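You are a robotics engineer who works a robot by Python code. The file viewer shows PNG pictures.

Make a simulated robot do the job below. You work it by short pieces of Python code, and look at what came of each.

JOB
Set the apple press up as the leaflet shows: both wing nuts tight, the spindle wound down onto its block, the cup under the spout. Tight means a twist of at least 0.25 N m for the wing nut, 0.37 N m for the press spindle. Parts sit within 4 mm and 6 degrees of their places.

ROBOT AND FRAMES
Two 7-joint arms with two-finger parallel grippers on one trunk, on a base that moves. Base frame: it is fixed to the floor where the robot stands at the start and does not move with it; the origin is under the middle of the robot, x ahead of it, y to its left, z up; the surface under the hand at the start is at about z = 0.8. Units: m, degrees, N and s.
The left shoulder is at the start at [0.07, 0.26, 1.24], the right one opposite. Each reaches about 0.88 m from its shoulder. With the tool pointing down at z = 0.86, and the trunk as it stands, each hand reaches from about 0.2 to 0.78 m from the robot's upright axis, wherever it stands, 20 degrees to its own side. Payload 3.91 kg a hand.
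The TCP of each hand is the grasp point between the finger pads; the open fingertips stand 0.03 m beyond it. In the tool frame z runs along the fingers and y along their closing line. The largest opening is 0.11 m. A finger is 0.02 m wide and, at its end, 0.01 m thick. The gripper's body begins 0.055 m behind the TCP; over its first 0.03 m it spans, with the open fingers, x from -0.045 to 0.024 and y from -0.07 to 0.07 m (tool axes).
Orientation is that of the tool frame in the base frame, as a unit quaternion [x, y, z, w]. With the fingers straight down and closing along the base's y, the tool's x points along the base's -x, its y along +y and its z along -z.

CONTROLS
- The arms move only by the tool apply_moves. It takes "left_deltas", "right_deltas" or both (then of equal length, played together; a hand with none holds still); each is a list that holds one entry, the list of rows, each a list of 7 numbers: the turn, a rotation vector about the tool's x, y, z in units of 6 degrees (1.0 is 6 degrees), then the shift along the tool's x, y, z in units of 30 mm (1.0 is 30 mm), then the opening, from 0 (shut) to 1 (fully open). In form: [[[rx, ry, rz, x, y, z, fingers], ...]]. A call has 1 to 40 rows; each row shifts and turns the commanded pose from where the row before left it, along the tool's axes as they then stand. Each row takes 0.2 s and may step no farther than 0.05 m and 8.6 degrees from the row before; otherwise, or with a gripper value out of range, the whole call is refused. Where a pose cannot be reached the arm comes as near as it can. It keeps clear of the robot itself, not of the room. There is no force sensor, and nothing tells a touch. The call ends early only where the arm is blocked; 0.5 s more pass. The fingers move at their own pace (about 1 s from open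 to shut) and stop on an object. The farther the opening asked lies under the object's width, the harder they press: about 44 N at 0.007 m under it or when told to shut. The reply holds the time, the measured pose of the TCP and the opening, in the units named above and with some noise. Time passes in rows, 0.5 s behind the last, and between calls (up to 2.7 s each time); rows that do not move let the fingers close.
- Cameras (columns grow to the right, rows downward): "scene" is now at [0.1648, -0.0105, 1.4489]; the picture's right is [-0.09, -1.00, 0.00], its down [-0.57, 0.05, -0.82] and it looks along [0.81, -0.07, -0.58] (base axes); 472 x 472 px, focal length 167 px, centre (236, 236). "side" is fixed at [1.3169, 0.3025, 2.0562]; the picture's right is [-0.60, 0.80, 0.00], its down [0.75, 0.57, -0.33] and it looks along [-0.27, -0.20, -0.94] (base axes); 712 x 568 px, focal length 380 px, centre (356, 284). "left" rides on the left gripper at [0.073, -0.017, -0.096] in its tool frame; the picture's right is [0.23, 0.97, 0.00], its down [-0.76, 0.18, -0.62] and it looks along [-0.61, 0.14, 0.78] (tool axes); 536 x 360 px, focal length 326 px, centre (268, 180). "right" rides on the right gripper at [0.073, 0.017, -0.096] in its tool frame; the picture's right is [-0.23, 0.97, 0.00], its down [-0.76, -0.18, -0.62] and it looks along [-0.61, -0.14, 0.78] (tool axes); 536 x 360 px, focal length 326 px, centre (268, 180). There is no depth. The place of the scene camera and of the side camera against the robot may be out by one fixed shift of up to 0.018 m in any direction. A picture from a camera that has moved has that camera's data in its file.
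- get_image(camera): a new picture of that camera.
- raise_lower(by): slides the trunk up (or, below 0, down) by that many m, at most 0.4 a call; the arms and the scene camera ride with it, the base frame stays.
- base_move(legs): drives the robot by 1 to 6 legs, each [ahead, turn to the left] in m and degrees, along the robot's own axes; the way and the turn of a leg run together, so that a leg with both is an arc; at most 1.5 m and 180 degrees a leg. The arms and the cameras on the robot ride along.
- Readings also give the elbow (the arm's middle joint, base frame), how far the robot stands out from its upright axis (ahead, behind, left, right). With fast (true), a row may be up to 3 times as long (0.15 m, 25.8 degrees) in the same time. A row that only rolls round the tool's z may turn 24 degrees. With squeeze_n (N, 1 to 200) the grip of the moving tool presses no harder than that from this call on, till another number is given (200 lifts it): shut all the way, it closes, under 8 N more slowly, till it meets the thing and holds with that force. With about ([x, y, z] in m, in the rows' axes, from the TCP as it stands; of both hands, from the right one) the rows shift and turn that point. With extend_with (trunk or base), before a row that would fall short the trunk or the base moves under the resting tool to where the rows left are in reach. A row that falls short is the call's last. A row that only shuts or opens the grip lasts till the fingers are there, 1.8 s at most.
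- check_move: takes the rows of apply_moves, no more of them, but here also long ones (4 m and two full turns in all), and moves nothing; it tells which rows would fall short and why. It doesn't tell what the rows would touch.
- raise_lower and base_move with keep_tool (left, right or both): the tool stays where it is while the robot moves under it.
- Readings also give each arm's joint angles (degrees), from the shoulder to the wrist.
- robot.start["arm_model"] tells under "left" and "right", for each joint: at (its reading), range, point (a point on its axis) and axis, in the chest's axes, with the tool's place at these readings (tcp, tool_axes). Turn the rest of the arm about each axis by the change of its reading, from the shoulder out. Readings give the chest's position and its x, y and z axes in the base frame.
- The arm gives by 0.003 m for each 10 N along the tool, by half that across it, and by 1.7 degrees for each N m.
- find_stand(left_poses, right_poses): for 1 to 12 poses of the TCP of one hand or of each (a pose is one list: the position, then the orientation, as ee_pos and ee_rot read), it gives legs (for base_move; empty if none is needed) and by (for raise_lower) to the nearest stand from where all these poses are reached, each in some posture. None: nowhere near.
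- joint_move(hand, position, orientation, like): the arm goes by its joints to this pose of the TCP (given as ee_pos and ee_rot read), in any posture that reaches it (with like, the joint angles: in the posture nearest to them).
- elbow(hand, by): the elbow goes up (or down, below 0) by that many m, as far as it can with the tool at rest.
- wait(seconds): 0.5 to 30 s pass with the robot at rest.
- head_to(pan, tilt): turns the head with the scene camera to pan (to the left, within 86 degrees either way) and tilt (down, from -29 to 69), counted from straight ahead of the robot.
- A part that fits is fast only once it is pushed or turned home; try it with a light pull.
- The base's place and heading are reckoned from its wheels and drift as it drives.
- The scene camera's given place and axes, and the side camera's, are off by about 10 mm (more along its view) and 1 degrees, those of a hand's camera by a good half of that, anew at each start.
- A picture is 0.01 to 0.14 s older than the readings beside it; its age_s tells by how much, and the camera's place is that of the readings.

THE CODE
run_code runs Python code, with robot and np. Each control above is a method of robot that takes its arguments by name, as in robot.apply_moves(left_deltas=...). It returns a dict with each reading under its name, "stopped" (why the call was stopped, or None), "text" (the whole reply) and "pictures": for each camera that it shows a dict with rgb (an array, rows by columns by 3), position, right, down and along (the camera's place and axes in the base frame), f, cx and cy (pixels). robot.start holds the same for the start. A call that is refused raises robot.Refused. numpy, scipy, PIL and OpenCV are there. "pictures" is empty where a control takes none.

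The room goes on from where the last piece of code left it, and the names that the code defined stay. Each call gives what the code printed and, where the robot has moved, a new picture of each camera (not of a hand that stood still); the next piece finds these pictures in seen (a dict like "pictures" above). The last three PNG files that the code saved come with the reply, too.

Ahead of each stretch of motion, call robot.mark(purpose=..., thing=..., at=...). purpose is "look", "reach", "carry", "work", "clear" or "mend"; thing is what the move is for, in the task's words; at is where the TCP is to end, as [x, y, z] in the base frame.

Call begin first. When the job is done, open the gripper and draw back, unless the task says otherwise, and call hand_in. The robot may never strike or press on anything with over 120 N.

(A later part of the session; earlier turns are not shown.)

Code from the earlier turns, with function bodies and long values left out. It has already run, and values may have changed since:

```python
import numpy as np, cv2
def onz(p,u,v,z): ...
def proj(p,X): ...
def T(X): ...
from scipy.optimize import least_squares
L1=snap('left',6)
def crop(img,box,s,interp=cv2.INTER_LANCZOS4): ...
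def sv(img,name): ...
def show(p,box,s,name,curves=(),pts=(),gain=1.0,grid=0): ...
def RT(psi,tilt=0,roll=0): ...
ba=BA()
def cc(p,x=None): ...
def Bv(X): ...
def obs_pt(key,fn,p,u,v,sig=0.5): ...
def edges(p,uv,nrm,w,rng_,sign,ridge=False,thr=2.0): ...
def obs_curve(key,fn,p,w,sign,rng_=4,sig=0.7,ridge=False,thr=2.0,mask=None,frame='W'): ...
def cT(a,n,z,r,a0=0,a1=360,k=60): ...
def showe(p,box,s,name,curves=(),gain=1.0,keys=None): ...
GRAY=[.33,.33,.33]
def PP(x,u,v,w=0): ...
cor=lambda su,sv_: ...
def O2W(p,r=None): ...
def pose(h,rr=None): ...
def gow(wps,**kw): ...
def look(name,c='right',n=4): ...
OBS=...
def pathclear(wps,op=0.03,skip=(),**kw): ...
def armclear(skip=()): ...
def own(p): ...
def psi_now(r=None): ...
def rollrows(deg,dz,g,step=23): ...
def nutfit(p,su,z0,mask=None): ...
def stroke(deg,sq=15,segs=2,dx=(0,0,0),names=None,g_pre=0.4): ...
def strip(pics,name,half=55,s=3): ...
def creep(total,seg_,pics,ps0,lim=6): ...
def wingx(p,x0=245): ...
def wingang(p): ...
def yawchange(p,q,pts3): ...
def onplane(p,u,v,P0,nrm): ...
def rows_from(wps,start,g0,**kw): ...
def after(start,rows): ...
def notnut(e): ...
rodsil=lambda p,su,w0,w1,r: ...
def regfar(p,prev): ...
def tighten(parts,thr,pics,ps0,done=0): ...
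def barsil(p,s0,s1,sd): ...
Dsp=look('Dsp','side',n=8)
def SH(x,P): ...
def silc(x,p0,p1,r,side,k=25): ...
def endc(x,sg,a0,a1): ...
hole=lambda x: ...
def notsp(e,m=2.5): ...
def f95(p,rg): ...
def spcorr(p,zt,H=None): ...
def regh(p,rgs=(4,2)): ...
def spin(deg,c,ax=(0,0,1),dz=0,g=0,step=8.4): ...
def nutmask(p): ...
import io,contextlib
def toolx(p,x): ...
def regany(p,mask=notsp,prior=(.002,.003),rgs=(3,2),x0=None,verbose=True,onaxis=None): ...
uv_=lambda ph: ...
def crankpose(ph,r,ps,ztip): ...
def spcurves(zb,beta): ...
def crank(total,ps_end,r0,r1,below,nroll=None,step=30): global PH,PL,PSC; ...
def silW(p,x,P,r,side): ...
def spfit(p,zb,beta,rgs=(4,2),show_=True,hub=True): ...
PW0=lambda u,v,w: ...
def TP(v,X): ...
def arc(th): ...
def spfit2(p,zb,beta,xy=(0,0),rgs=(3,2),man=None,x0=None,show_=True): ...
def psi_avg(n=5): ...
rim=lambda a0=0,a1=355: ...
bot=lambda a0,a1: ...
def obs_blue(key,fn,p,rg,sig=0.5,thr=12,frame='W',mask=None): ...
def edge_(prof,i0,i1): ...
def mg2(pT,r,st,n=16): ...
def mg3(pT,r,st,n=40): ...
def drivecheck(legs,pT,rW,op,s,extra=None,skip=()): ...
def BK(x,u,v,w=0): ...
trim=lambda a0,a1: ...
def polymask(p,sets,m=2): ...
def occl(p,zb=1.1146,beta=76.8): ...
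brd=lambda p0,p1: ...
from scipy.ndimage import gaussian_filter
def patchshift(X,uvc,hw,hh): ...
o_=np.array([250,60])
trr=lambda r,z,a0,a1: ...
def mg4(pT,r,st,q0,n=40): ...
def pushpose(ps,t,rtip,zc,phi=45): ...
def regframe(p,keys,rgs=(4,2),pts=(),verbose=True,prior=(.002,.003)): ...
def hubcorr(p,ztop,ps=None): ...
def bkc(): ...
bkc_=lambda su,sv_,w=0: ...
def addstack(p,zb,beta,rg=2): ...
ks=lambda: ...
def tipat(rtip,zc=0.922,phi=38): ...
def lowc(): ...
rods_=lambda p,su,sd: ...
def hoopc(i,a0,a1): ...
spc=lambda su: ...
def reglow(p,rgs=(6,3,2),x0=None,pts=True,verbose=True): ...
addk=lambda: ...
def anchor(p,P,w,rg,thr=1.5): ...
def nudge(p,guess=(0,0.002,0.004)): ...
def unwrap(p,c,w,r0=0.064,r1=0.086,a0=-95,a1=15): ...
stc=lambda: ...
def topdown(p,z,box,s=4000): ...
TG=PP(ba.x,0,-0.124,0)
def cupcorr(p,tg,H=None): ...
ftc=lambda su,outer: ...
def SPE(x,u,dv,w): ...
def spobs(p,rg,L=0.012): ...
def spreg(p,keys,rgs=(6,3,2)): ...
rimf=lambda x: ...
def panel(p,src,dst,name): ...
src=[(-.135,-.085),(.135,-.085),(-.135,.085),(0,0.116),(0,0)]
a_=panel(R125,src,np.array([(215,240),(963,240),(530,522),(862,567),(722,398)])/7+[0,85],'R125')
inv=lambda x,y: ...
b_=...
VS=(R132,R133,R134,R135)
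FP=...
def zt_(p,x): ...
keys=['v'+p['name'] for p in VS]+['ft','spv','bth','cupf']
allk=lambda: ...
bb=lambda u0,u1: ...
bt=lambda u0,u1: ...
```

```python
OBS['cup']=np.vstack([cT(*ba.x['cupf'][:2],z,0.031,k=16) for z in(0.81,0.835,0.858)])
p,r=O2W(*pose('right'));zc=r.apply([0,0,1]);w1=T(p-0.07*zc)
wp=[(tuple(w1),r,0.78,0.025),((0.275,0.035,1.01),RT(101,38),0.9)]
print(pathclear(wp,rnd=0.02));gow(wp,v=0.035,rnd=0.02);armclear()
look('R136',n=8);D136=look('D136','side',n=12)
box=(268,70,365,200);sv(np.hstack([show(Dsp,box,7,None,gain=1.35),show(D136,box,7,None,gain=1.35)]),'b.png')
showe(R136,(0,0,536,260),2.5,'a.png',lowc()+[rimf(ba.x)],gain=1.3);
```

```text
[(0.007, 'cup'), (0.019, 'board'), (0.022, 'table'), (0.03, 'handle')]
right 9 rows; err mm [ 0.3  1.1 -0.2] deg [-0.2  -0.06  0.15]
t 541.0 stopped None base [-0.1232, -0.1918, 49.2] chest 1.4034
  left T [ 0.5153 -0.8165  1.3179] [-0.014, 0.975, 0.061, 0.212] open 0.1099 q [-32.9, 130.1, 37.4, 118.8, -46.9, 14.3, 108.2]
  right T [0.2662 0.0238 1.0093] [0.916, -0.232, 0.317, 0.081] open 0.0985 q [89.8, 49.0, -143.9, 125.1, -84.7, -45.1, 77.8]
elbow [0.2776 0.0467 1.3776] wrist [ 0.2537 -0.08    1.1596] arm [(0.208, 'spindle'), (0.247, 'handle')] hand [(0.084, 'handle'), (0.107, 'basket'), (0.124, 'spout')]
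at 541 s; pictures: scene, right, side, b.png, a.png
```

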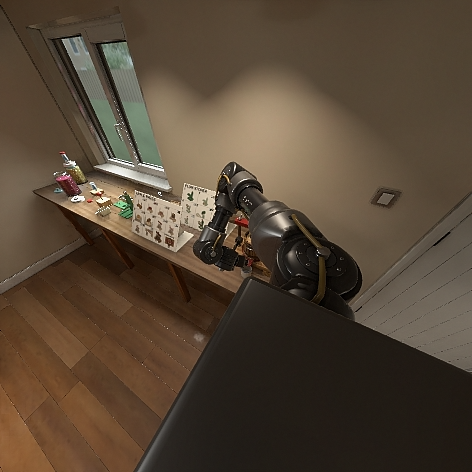

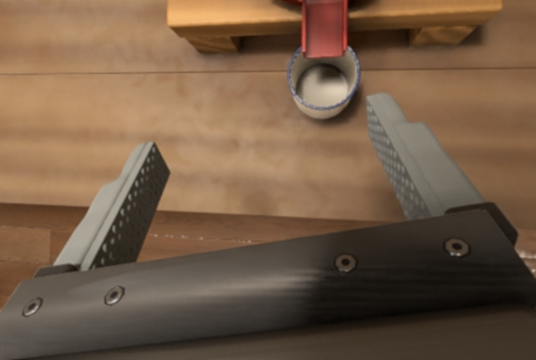

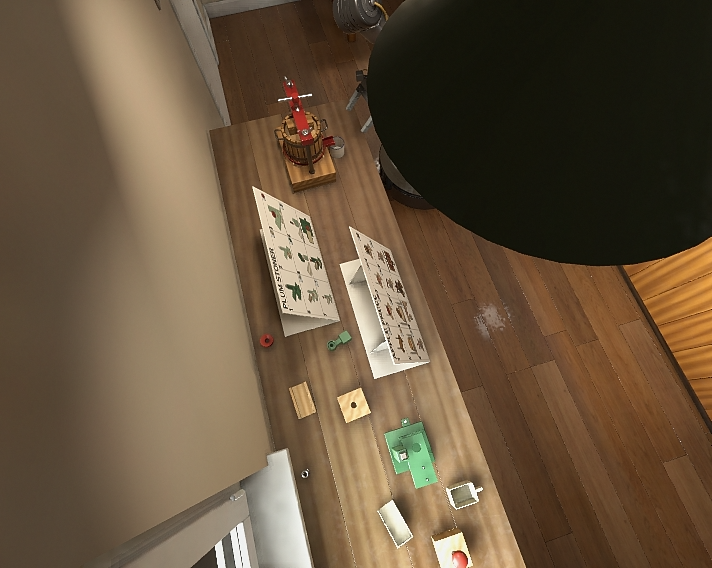

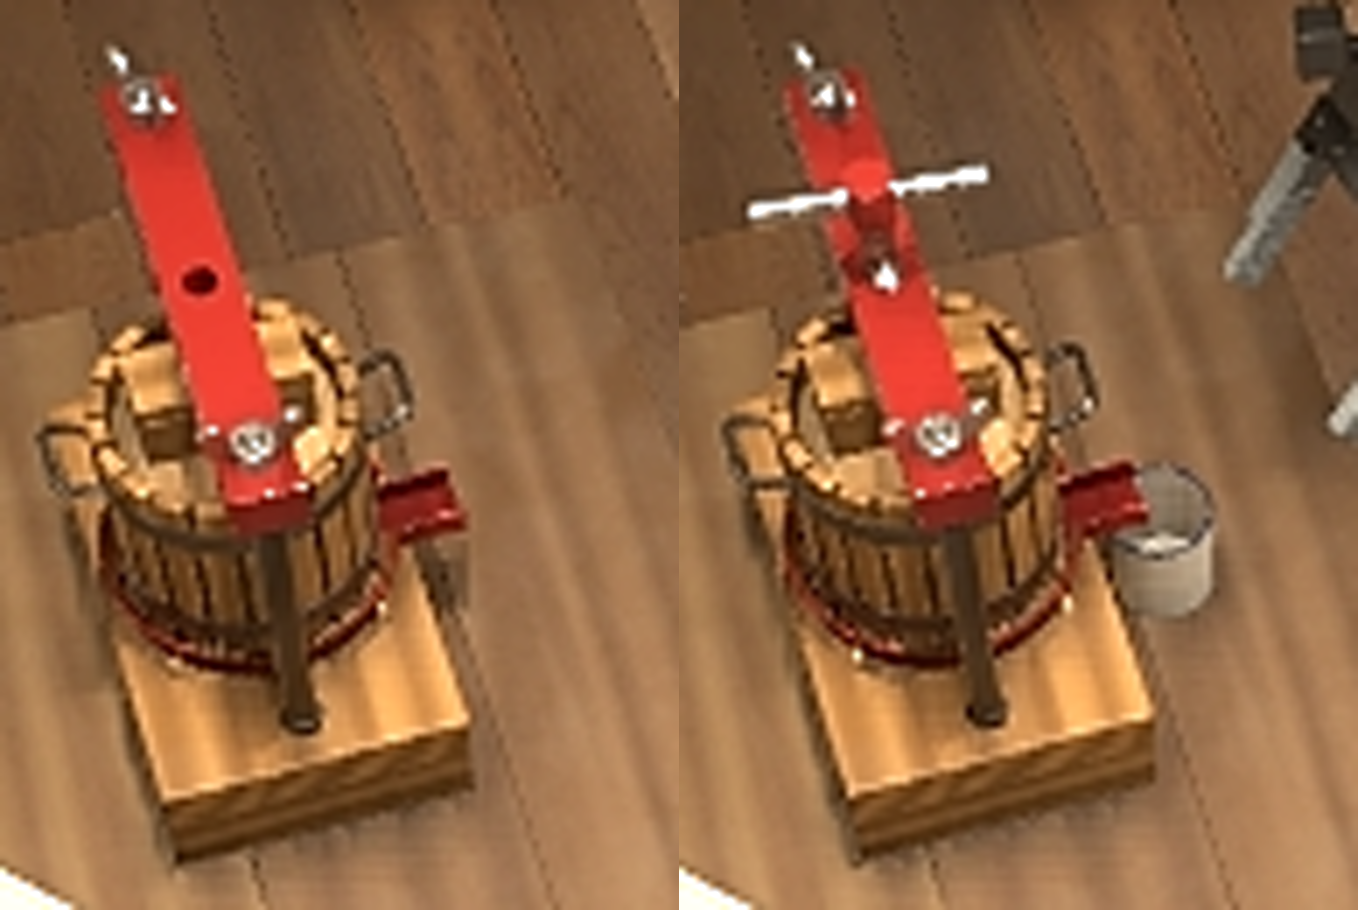

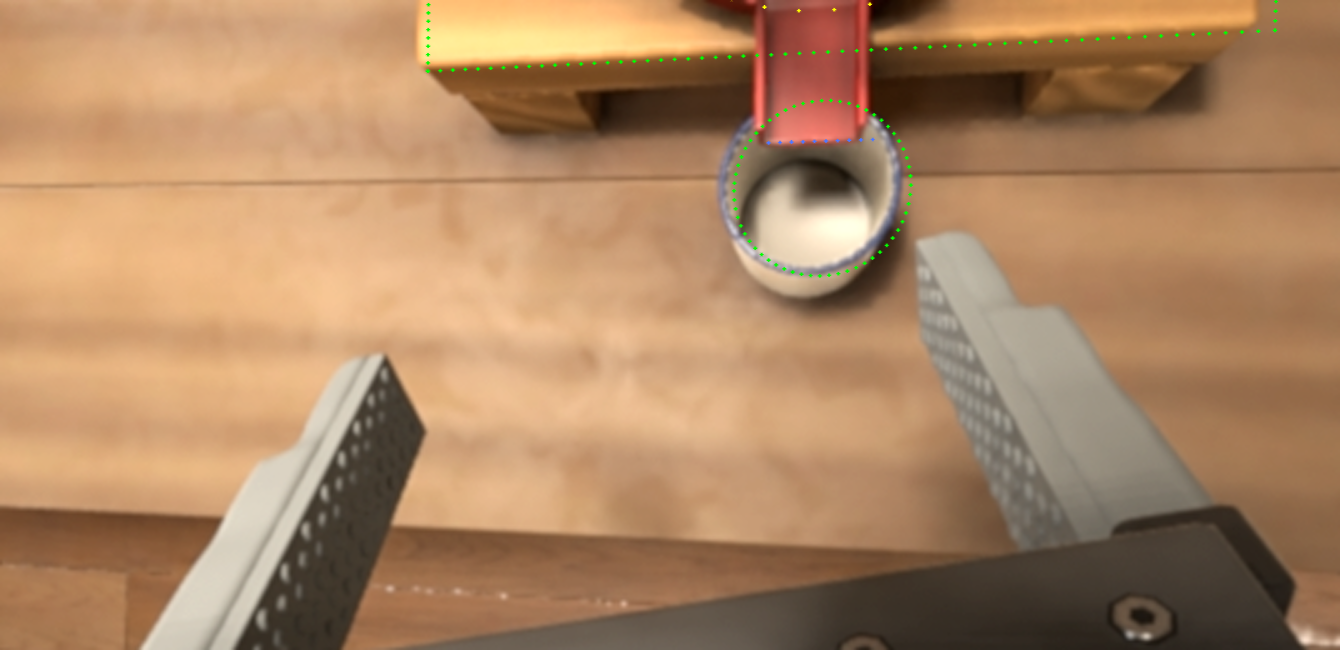

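```python
ba.add('vR136',np.zeros(6),[.005]*3+[.004]*3);ba.add('cupf',[TG[0],TG[1],0.8568],[.005,.005,.0004])
obs_pt('c0',lambda x:PP(x,0.1339,-0.084,-0.0008),R136,418/2.5,67/2.5,0.7);obs_pt('c1',lambda x:PP(x,-0.1339,-0.084,-0.0008),R136,1256/2.5,25/2.5,0.7)
for i,(f,q) in enumerate(((ftc(1,1),(499,132)),(ftc(1,0),(597,129)),(ftc(-1,0),(1028,114)),(ftc(-1,1),(1147,109)))): obs_pt(f'ft{i}',f,R136,q[0]/2.5,q[1]/2.5,1)
ba.solve(['vR136'],own(R136),verbose=False);obs_curve('bt',bt(0.03,0.125),R136,GRAY,0,2);obs_curve('bt2',bt(-0.125,-0.03),R136,GRAY,0,2)
for rg in(4,3): obs_blue('rimf',rimf,R136,rg,thr=3);ba.solve(['vR136','cupf'],own(R136),verbose=rg==3)
print('cup offset mm',(ba.x['cupf'][:2]-TG[:2])*1e3)
G0=gaussian_filter(Dsp['rgb'].astype(float),(0.7,0.7,0))[60:220,250:370];G1=gaussian_filter(D136['rgb'].astype(float),(0.7,0.7,0))[60:220,250:370]
for nm,X,uvc,hw,hh in(('board corner R',(0.134,0.084,0),(292,185),4,4),('board corner F',(0.134,-0.084,0),(333,175),3,4),('nut +',(0.108,0,0.21),(304,133),3,3),('nut -',(-0.108,0,0.21),(288,84),5,4),('basket rim rear',(0.01,0.065,0.12),(284,128),3,8),('basket rim front',(0.02,-0.065,0.12),(316,128),3,7),('handle front',(0,-0.09,0.12),(323,125),4,6),('handle rear',(0,0.09,0.12),(277,135),3,5),('block rear',(0,0.04,0.14),(291,127),4,6)):
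    print(nm,*patchshift(X,np.array(uvc)-o_,hw,hh))
# stack in the views at the last tightening
ba.add('bk2',[0.001,0,0.12,0],[.004,.004,.0004,1e-4]);ba.add('bkz',[0.001,0.001,0,0.1458],[.006,.006,.1,.0007])
obs_pt('c1',cor(1,1),R124,110+84/4.5,243/4.5,0.7);obs_pt('k1',bkc_(1,1),R124,110+376/4.5,204/4.5,0.7);obs_pt('k1',bkc_(-1,1),R122,160+655/4,(628-540)/4,0.7)
for p in(R122,R124): addstack(p,1.114,151.5 if p is R122 else 85)
ba.solve(['bk2','bkz','vR122','vR124'],[k for p in(R122,R124) for k in own(p) if not k.startswith(('ht','br','man'))],verbose=False);ba.p('bk2','bkz')
d0=robot.start['pictures']['side']['rgb'];sv(np.hstack([crop(d0,(190,60,530,568),2,cv2.INTER_CUBIC),crop(D136['rgb'],(190,60,530,568),2,cv2.INTER_CUBIC)]),'a.png')
```

```text
rms {'c0@R136': 0.1, 'c1@R136': 0.8, 'ft0@R136': 0.2, 'ft1@R136': 0.7, 'ft2@R136': 1.3, 'ft3@R136': 0.8, 'bt@R136': 0.2, 'bt2@R136': 0.3, 'rimf@R136': 0.4}
cup offset mm [-1.4449 -1.0863]
board corner R [-2.3 -3.9] 5.9
board corner F [-3.1 -3.9] 3.5
nut + [-3.1 -4. ] 6.2
nut - [-3.1 -3.4] 7.5
basket rim rear [-3.7 -4.1] 8.1
basket rim front [-3.2 -3.8] 7.9
handle front [-3.2 -4. ] 4.5
handle rear [-3.6 -3.6] 4.6
block rear [-3.1 -4.1] 6.4
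bk2 [0.0007 0.0003 0.1198 0.    ] +- [0.0002 0.0002 0.0003 0.0001]
bkz [ 0.0002 -0.0003 -0.0276  0.1462] +- [0.0008 0.0003 0.0159 0.0006]
at 541 s; pictures: a.png
```

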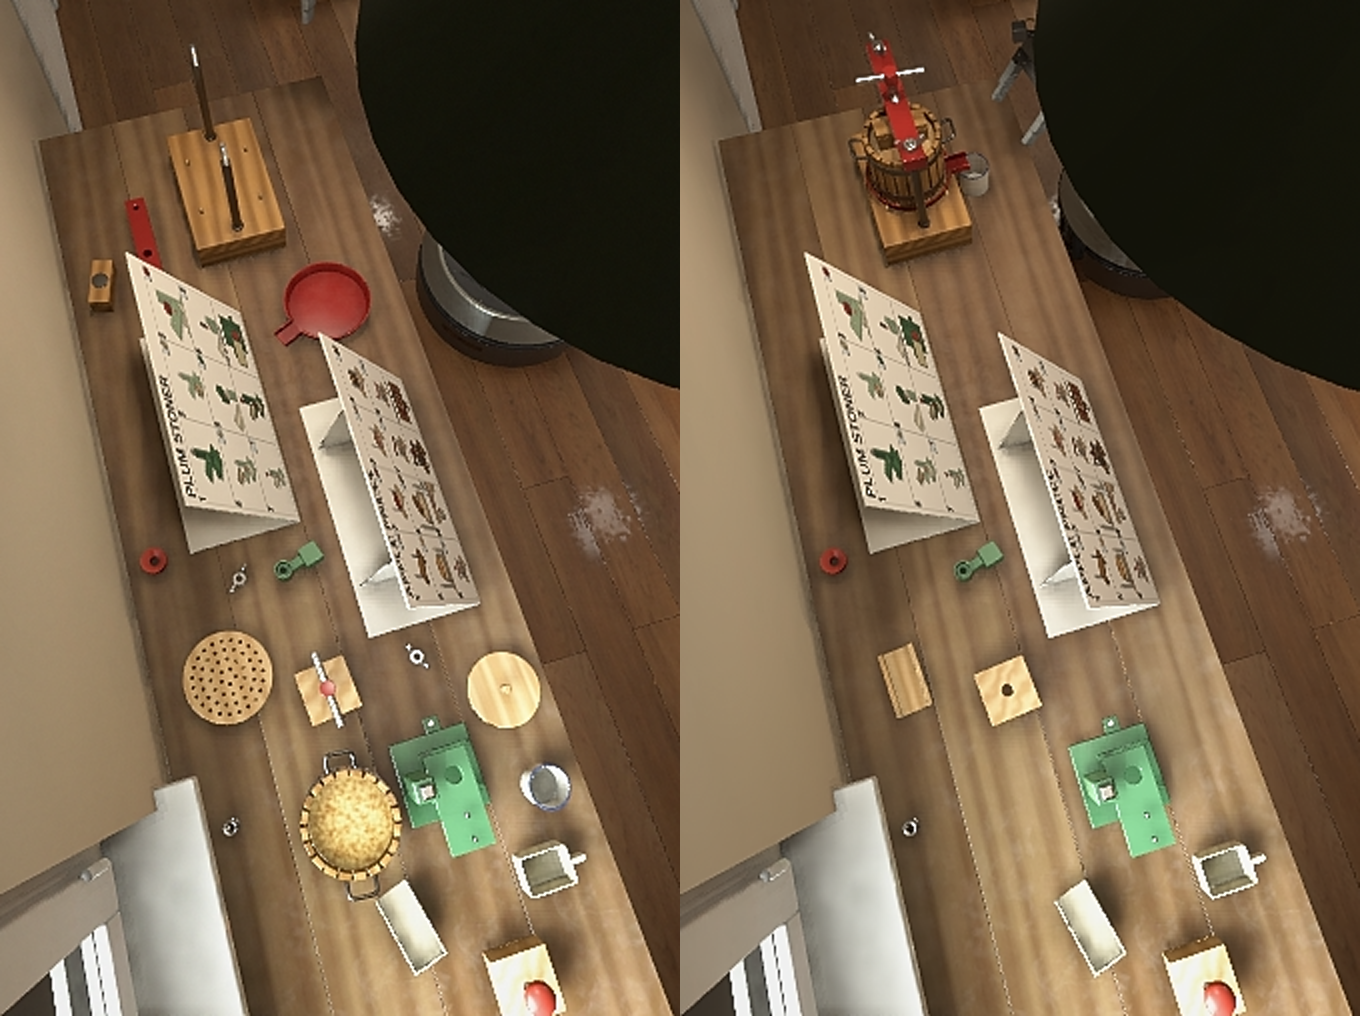

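Request:
hand_in()

```text
Handed in.
```

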